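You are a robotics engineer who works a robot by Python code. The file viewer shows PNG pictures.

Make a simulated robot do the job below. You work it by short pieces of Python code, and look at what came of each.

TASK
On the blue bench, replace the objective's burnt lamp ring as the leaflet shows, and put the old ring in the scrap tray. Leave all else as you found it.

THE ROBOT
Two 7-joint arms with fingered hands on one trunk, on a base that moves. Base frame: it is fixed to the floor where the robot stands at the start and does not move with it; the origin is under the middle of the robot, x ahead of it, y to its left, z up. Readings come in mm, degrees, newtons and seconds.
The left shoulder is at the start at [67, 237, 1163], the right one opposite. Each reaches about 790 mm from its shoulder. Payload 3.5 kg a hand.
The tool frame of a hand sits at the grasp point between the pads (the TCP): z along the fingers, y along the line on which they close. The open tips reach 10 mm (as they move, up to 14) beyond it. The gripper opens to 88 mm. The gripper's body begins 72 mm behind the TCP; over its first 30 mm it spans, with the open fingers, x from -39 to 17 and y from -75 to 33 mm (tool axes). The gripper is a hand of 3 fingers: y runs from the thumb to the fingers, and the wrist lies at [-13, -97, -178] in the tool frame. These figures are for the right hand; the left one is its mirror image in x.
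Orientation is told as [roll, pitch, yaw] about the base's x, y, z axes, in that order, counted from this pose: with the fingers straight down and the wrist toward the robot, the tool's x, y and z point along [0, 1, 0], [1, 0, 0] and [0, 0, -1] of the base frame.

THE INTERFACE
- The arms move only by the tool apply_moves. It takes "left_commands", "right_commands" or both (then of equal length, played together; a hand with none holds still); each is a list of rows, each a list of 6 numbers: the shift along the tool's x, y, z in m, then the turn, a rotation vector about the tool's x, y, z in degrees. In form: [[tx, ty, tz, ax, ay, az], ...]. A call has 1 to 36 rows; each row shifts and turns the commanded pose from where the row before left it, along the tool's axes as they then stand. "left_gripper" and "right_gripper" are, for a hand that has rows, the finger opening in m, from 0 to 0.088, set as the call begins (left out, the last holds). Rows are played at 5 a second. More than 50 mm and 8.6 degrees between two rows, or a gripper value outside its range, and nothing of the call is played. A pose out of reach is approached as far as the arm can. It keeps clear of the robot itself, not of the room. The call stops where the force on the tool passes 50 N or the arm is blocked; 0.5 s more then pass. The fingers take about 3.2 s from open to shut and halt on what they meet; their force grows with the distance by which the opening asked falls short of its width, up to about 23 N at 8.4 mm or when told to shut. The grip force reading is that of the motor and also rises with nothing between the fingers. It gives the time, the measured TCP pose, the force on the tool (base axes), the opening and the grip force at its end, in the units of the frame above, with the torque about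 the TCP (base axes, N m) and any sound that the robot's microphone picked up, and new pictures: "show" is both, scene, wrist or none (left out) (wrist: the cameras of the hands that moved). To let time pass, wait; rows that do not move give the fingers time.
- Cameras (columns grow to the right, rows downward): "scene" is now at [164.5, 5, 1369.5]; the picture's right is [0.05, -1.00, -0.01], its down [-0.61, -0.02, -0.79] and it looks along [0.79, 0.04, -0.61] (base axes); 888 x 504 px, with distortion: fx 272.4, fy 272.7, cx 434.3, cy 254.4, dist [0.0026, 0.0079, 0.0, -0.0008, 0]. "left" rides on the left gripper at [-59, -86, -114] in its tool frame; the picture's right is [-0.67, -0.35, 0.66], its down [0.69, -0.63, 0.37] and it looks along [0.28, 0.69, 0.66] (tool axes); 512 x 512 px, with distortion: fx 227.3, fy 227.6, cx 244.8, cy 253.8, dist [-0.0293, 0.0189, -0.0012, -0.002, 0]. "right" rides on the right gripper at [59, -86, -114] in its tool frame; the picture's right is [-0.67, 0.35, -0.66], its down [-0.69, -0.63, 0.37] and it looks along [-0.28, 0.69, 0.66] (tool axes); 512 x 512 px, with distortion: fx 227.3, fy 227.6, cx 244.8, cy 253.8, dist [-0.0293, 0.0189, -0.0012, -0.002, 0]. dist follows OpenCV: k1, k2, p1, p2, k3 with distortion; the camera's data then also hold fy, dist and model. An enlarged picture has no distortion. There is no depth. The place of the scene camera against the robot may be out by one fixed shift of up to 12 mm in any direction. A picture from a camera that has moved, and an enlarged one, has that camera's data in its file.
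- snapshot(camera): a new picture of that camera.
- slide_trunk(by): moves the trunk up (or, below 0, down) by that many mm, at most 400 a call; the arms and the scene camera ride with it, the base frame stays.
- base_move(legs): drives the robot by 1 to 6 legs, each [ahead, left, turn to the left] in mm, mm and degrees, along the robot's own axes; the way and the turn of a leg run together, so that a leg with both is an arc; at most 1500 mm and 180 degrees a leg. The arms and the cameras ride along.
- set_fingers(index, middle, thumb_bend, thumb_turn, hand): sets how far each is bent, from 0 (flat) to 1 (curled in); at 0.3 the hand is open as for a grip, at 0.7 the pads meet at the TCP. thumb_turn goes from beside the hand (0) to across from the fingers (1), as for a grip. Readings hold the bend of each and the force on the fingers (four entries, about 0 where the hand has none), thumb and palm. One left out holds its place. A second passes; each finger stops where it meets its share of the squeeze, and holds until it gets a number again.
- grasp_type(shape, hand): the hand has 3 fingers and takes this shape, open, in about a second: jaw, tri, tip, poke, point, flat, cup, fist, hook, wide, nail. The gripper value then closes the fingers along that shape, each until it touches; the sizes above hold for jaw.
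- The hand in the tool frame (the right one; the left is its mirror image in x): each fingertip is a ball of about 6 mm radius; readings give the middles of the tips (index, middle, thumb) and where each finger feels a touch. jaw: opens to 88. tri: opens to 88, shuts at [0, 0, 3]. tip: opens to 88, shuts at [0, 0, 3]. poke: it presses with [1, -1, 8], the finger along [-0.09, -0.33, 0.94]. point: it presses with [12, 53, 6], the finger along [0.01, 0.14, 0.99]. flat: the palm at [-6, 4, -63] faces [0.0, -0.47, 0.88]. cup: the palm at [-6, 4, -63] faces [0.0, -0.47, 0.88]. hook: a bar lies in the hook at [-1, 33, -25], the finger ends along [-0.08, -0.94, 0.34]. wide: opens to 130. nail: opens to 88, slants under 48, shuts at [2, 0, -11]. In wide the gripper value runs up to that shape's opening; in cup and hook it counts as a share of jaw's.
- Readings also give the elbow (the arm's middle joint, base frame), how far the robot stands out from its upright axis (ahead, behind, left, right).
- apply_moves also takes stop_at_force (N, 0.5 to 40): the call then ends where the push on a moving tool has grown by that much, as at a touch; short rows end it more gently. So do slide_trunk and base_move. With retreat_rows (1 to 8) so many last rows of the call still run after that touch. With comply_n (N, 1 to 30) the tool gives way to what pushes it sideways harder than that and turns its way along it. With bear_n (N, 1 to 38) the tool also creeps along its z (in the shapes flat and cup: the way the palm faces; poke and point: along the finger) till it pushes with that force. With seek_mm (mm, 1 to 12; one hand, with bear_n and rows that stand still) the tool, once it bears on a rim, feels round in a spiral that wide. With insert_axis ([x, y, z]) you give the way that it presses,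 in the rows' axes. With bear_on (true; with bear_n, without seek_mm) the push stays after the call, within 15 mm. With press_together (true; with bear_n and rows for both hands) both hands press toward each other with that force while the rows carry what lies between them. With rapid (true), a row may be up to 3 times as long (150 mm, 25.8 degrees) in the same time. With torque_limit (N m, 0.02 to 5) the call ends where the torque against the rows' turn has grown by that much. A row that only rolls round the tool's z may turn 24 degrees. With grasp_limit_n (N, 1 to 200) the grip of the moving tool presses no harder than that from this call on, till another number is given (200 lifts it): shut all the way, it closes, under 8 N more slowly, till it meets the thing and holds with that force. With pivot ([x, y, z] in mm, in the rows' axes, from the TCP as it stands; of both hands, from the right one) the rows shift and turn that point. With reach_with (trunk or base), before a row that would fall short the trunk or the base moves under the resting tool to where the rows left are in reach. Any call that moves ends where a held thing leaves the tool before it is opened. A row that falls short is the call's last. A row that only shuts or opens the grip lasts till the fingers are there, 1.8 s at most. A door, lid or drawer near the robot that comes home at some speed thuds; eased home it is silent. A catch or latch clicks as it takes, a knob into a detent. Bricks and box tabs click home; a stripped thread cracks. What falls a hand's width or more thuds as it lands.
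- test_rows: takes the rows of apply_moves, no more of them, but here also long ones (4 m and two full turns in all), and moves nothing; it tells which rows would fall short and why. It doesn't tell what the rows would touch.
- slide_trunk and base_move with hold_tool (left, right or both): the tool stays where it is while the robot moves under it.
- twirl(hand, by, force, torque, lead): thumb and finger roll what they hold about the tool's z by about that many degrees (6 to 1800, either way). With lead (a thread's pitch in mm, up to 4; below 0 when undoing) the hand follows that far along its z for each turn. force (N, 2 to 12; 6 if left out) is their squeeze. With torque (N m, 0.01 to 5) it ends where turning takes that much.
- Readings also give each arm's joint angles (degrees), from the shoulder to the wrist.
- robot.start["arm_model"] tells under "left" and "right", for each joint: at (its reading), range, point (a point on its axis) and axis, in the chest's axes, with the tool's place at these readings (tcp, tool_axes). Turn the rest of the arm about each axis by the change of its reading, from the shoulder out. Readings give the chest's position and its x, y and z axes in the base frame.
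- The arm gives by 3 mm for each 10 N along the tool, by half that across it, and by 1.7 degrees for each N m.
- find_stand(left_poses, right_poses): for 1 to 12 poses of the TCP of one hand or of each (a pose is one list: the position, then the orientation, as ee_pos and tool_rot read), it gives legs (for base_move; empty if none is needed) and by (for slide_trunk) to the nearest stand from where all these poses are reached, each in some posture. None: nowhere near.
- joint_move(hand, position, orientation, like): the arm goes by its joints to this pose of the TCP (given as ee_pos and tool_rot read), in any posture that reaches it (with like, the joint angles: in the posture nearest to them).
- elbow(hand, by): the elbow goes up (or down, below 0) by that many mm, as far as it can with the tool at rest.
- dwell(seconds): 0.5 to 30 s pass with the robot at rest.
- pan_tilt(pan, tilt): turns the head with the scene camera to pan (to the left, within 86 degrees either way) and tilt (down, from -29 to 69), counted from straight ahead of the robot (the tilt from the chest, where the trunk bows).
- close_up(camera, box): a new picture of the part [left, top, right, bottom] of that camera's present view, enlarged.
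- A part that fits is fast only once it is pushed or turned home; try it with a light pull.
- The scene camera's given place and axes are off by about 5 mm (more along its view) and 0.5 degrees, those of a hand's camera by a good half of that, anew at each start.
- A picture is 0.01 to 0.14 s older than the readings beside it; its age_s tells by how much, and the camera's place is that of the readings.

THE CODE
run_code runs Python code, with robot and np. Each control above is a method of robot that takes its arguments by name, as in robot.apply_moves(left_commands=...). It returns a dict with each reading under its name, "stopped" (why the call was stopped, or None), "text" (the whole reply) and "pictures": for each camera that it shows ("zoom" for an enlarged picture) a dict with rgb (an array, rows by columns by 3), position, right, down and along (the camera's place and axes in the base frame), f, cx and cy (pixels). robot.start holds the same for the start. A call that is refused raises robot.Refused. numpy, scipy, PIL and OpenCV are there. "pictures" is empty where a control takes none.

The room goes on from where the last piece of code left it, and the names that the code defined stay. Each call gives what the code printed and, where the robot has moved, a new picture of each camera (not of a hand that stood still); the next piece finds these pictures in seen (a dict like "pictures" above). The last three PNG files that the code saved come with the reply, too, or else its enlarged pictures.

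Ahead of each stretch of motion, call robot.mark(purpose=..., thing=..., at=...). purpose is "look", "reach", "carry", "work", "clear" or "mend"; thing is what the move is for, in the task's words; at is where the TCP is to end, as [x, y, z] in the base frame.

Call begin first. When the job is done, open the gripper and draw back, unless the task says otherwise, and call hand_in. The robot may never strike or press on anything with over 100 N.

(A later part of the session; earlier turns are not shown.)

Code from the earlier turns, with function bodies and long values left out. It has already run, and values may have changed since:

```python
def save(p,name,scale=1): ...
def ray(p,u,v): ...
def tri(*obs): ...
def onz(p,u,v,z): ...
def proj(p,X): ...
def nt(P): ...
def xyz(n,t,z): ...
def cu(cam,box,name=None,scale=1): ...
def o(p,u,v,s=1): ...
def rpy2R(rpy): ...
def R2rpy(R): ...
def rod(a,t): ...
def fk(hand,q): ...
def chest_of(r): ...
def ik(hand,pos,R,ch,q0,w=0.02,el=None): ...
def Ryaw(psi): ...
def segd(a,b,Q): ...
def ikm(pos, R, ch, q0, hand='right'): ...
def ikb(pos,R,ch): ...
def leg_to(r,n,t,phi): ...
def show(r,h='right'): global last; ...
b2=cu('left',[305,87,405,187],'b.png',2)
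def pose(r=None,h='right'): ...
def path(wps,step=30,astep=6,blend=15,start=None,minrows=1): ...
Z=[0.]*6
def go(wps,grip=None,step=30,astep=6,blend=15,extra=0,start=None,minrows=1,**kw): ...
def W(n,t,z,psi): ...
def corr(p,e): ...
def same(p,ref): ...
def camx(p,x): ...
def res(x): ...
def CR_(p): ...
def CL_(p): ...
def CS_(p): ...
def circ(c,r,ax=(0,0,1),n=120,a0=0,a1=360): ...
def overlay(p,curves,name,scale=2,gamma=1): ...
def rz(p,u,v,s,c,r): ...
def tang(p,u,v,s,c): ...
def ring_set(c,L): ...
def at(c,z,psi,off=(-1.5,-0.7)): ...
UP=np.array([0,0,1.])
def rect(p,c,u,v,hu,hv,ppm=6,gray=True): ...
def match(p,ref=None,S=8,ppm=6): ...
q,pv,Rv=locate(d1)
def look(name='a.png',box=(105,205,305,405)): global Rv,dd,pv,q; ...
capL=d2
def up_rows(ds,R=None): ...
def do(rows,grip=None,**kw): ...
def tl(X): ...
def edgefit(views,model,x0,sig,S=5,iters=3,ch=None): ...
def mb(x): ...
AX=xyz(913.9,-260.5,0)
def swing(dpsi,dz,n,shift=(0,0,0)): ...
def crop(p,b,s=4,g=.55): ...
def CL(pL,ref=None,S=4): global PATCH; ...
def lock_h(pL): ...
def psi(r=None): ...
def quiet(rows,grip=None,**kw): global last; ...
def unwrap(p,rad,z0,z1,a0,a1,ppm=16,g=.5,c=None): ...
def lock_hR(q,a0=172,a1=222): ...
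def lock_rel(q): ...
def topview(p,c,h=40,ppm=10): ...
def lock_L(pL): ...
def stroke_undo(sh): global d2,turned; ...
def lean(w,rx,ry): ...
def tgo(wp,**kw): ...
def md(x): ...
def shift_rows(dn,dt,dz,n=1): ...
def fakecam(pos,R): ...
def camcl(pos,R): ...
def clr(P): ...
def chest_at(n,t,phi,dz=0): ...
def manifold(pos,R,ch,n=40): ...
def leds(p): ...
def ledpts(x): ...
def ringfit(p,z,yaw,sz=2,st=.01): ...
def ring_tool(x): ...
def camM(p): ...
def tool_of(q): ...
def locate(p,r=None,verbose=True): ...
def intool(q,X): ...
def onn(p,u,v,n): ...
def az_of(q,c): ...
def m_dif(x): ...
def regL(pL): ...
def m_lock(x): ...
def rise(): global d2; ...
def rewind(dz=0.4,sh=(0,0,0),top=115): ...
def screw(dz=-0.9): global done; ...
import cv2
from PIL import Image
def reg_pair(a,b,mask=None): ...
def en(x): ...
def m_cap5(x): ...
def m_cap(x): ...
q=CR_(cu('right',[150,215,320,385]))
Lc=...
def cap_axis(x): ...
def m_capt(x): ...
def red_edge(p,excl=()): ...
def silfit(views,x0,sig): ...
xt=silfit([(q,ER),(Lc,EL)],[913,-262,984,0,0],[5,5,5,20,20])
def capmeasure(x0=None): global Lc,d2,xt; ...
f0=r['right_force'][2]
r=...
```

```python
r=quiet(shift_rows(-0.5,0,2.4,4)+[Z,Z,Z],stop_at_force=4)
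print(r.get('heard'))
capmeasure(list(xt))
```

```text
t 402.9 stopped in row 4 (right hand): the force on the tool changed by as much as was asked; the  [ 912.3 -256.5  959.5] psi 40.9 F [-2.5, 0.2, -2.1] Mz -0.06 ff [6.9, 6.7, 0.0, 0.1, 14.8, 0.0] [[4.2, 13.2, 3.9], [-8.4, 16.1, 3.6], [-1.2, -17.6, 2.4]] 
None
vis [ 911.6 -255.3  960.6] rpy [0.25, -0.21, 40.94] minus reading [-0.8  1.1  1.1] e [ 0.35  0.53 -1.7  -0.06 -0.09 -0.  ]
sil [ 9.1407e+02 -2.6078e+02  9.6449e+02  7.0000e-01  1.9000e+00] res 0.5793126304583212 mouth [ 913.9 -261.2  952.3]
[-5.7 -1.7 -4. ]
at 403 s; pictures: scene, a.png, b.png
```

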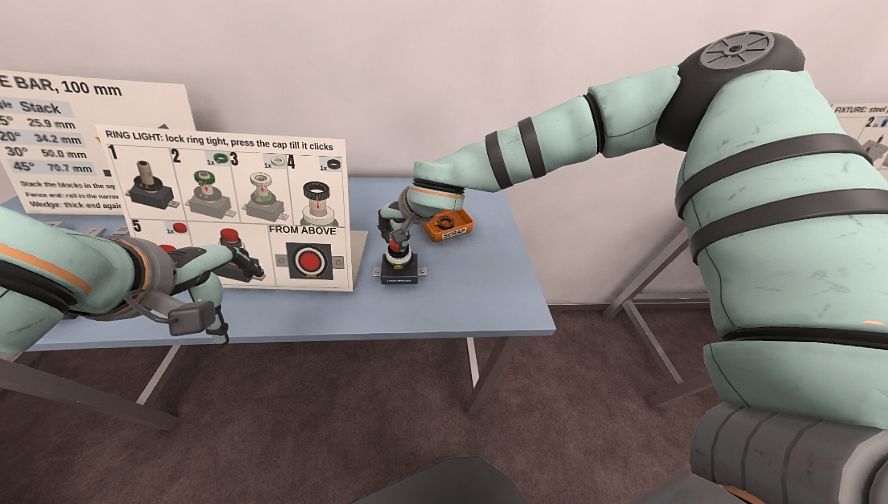

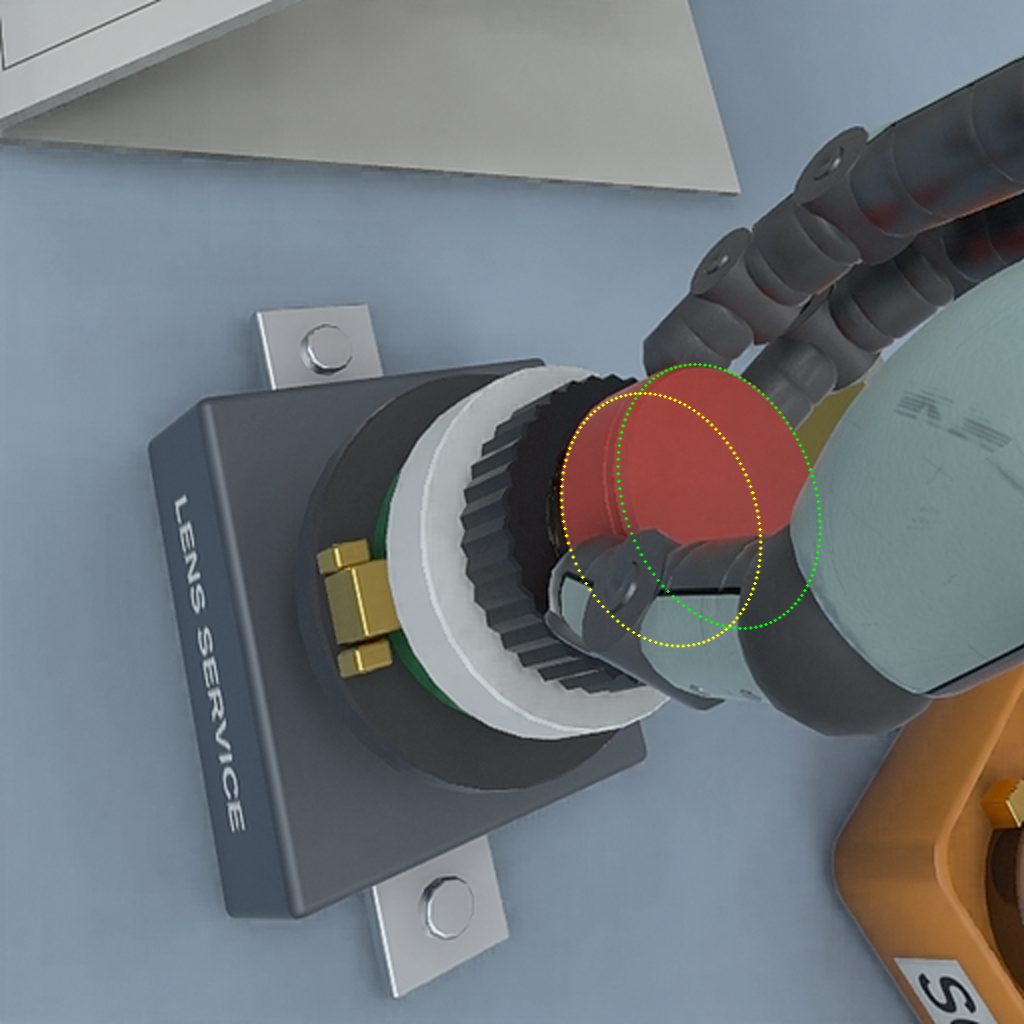

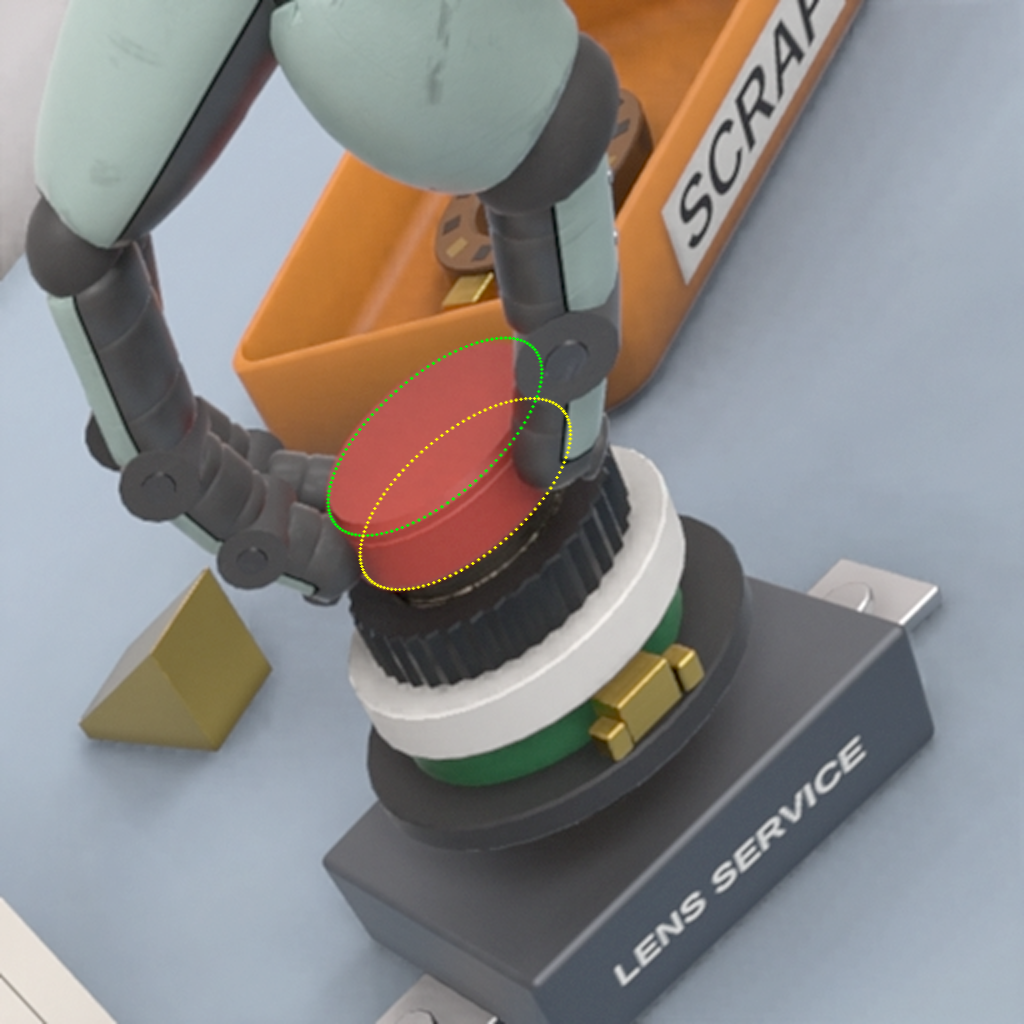

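```python
end=W(790,-400,1055,30)
robot.mark(purpose='clear',thing='cap',at=[float(v) for v in end[0]])
r=quiet([Z],grip=48)
p,R=pose()
r=tgo([(np.r_[p[:2],1015],R),end],grip=88,blend=20,extra=1)
print(r.get('heard'))
for k in ['b2','c1','capL']:
    v=globals()[k];print(k,v['rgb'].shape,np.round(v['position']),v['f'],v['cx'],v['cy'])
fin=cu('left',[275,45,405,175],'b.png',2);print(np.round(fin['position']),fin['f'],fin['cx'],fin['cy'])
finS=cu('scene',[250,170,530,329],'a.png',1.5)
save(capL,'c.png',2)
```

```text
t 404.3  [ 913.4 -256.5  960.4] psi 40.9 F [-0.89, 0.25, -1.02] Mz -0.03 ff [0.0, 0.1, 0.0, 0.0, 0.0, 0.0]  
t 407.1 stop None | nt [ 790.3 -397.7 1054.5] rp [0.1 0.3] psi 30.4 | F [0.8, -0.5, -0.1] M [0.0, 0.0, 0.02] | w 83.2 g 0.1 ff [0.0, 0.0, 0.0, 0.0, 0.1, 0.1]
   tips [[5.5, 48.4, 1.8], [-10.0, 50.9, 2.5], [0.6, -49.6, 1.0]] q [159.6, 83.0, -146.9, 144.1, -122.8, 49.2, -114.4] elb [ 643.3 -703.3 1370.6]
    right joints allow a turn about the tool's z of : [0.0, -30.0]
None
b2 (512, 512, 3) [ 641.   33. 1162.] 1139.4 -303.6 845.7
c1 (512, 512, 3) [ 856.  -39. 1106.] 575.7 382.2 98.3
capL (512, 512, 3) [ 640.   33. 1162.] 951.5 -169.2 840.7
[ 646.   40. 1162.] 880.0 -117.6 815.8
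at 407 s; pictures: scene, right, b.png, a.png, c.png
```

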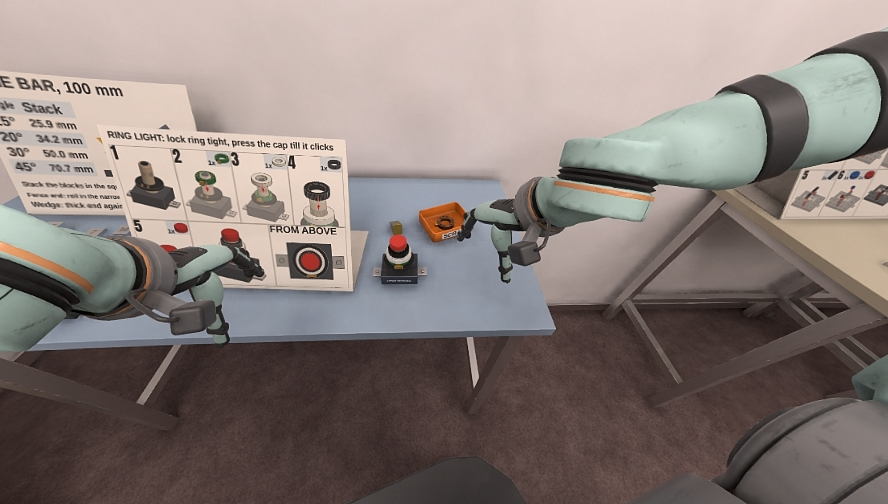

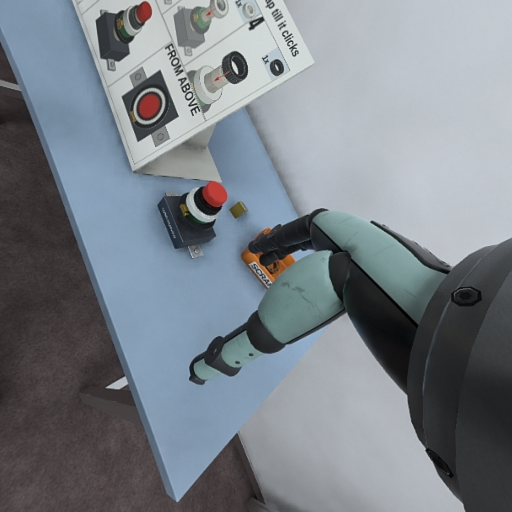

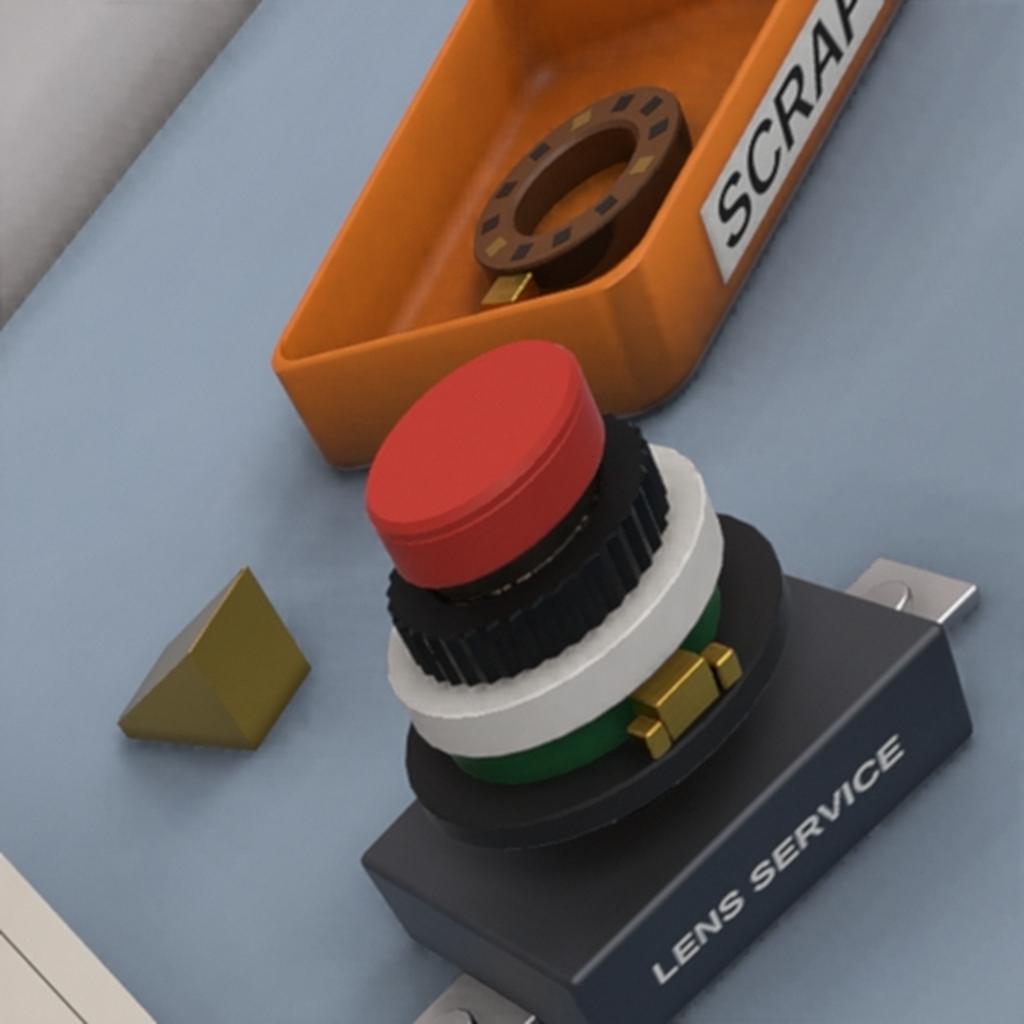

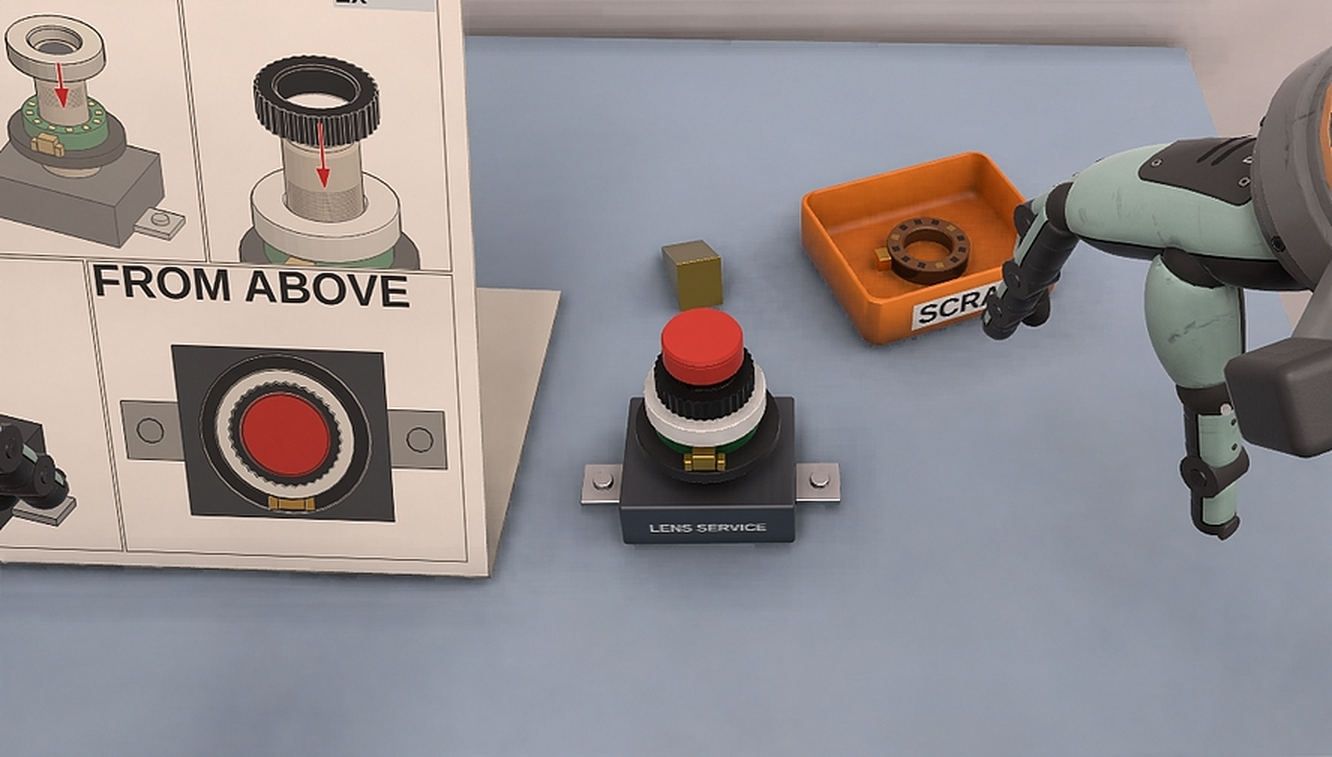

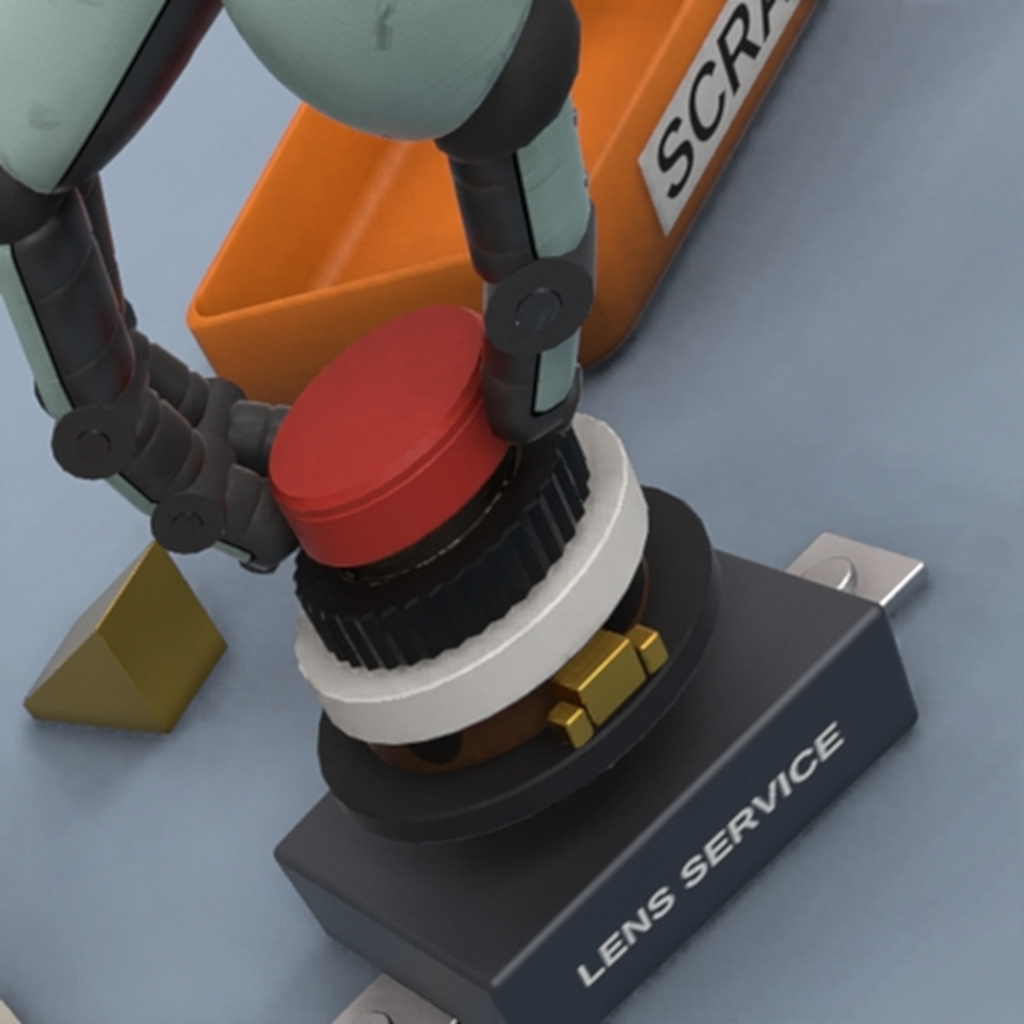

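```python
def rect(p,ppm=8):
    c=np.r_[AX[:2],940.];v=c-np.array([643.,36,1162]);v/=np.linalg.norm(v);u=np.cross(v,UP);u/=np.linalg.norm(u);w=np.cross(u,v)
    g=np.mgrid[45:-45:-1/ppm,-45:45:1/ppm];P=c+g[1].reshape(-1,1)*u+g[0].reshape(-1,1)*w
    uv=proj(p,P).reshape(g.shape[1],g.shape[2],2).astype(np.float32)
    return cv2.remap(p['rgb'].astype(np.uint8),uv[...,0],uv[...,1],cv2.INTER_CUBIC)
ims=[rect(p) for p in (b2,capL,fin)]
for im in ims:
    f=im.astype(float);s=f.sum(2)+1
    red=(f[...,0]/s>.5)&(abs(f[...,1]-f[...,2])/s<.07)&(f[...,0]>62)
    red=cv2.morphologyEx(red.astype(np.uint8),cv2.MORPH_OPEN,np.ones((7,7),np.uint8))>0
    ys,xs=np.nonzero(red);xc_=int(xs[ys>ys.max()-4].mean())
    col=f[:,xc_-15:xc_+15].mean(1);wh=np.nonzero(col.min(1)>80)[0];wh=wh[(wh>ys.max())&(wh<ys.max()+260)]
    print('cap top/bottom above diffuser bottom edge (mm in view)',(wh.max()-ys.min())/8,(wh.max()-ys.max())/8)
Image.fromarray(np.hstack([ims[0],ims[2]])).save('a.png')
```

```text
cap top/bottom above diffuser bottom edge (mm in view) 60.5 30.0
cap top/bottom above diffuser bottom edge (mm in view) 60.375 30.0
cap top/bottom above diffuser bottom edge (mm in view) 60.625 30.25
at 407 s; pictures: a.png
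```

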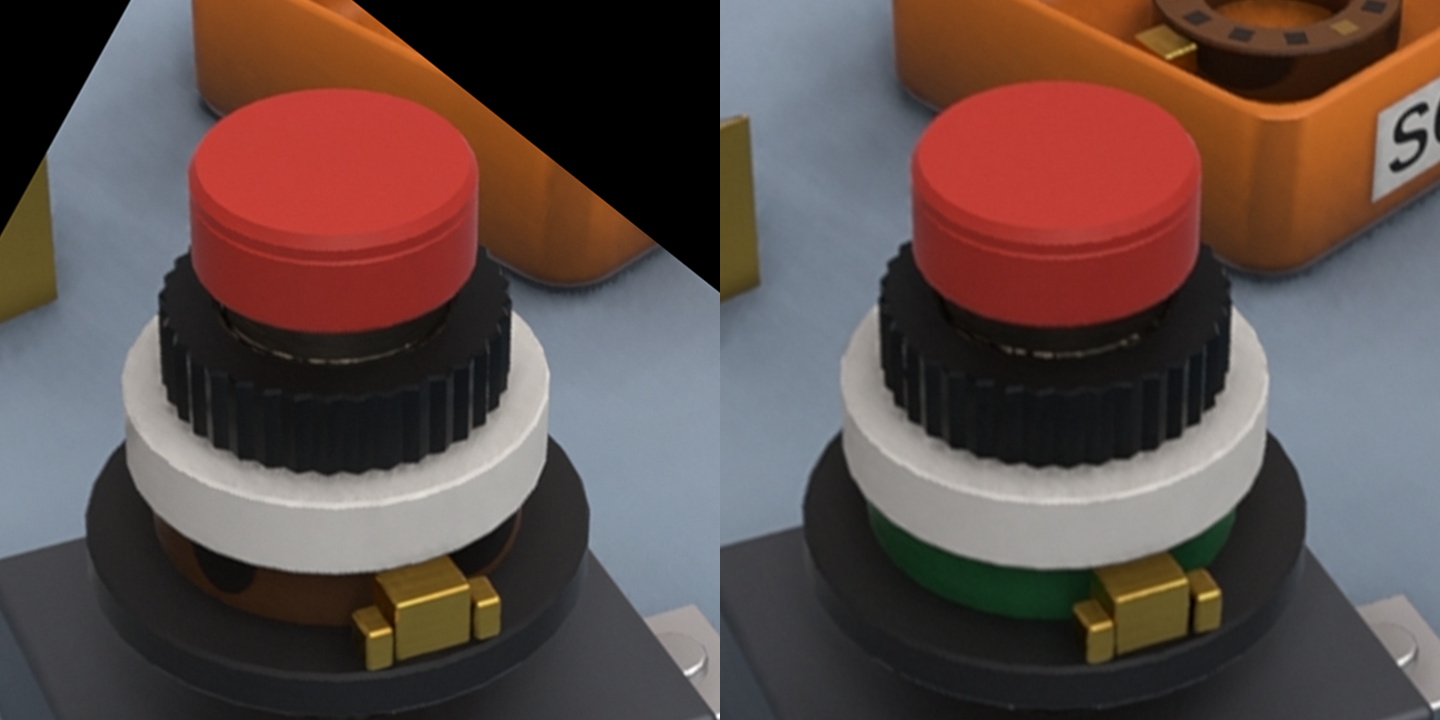

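Request:
hand_in()

```text
Handed in.
```

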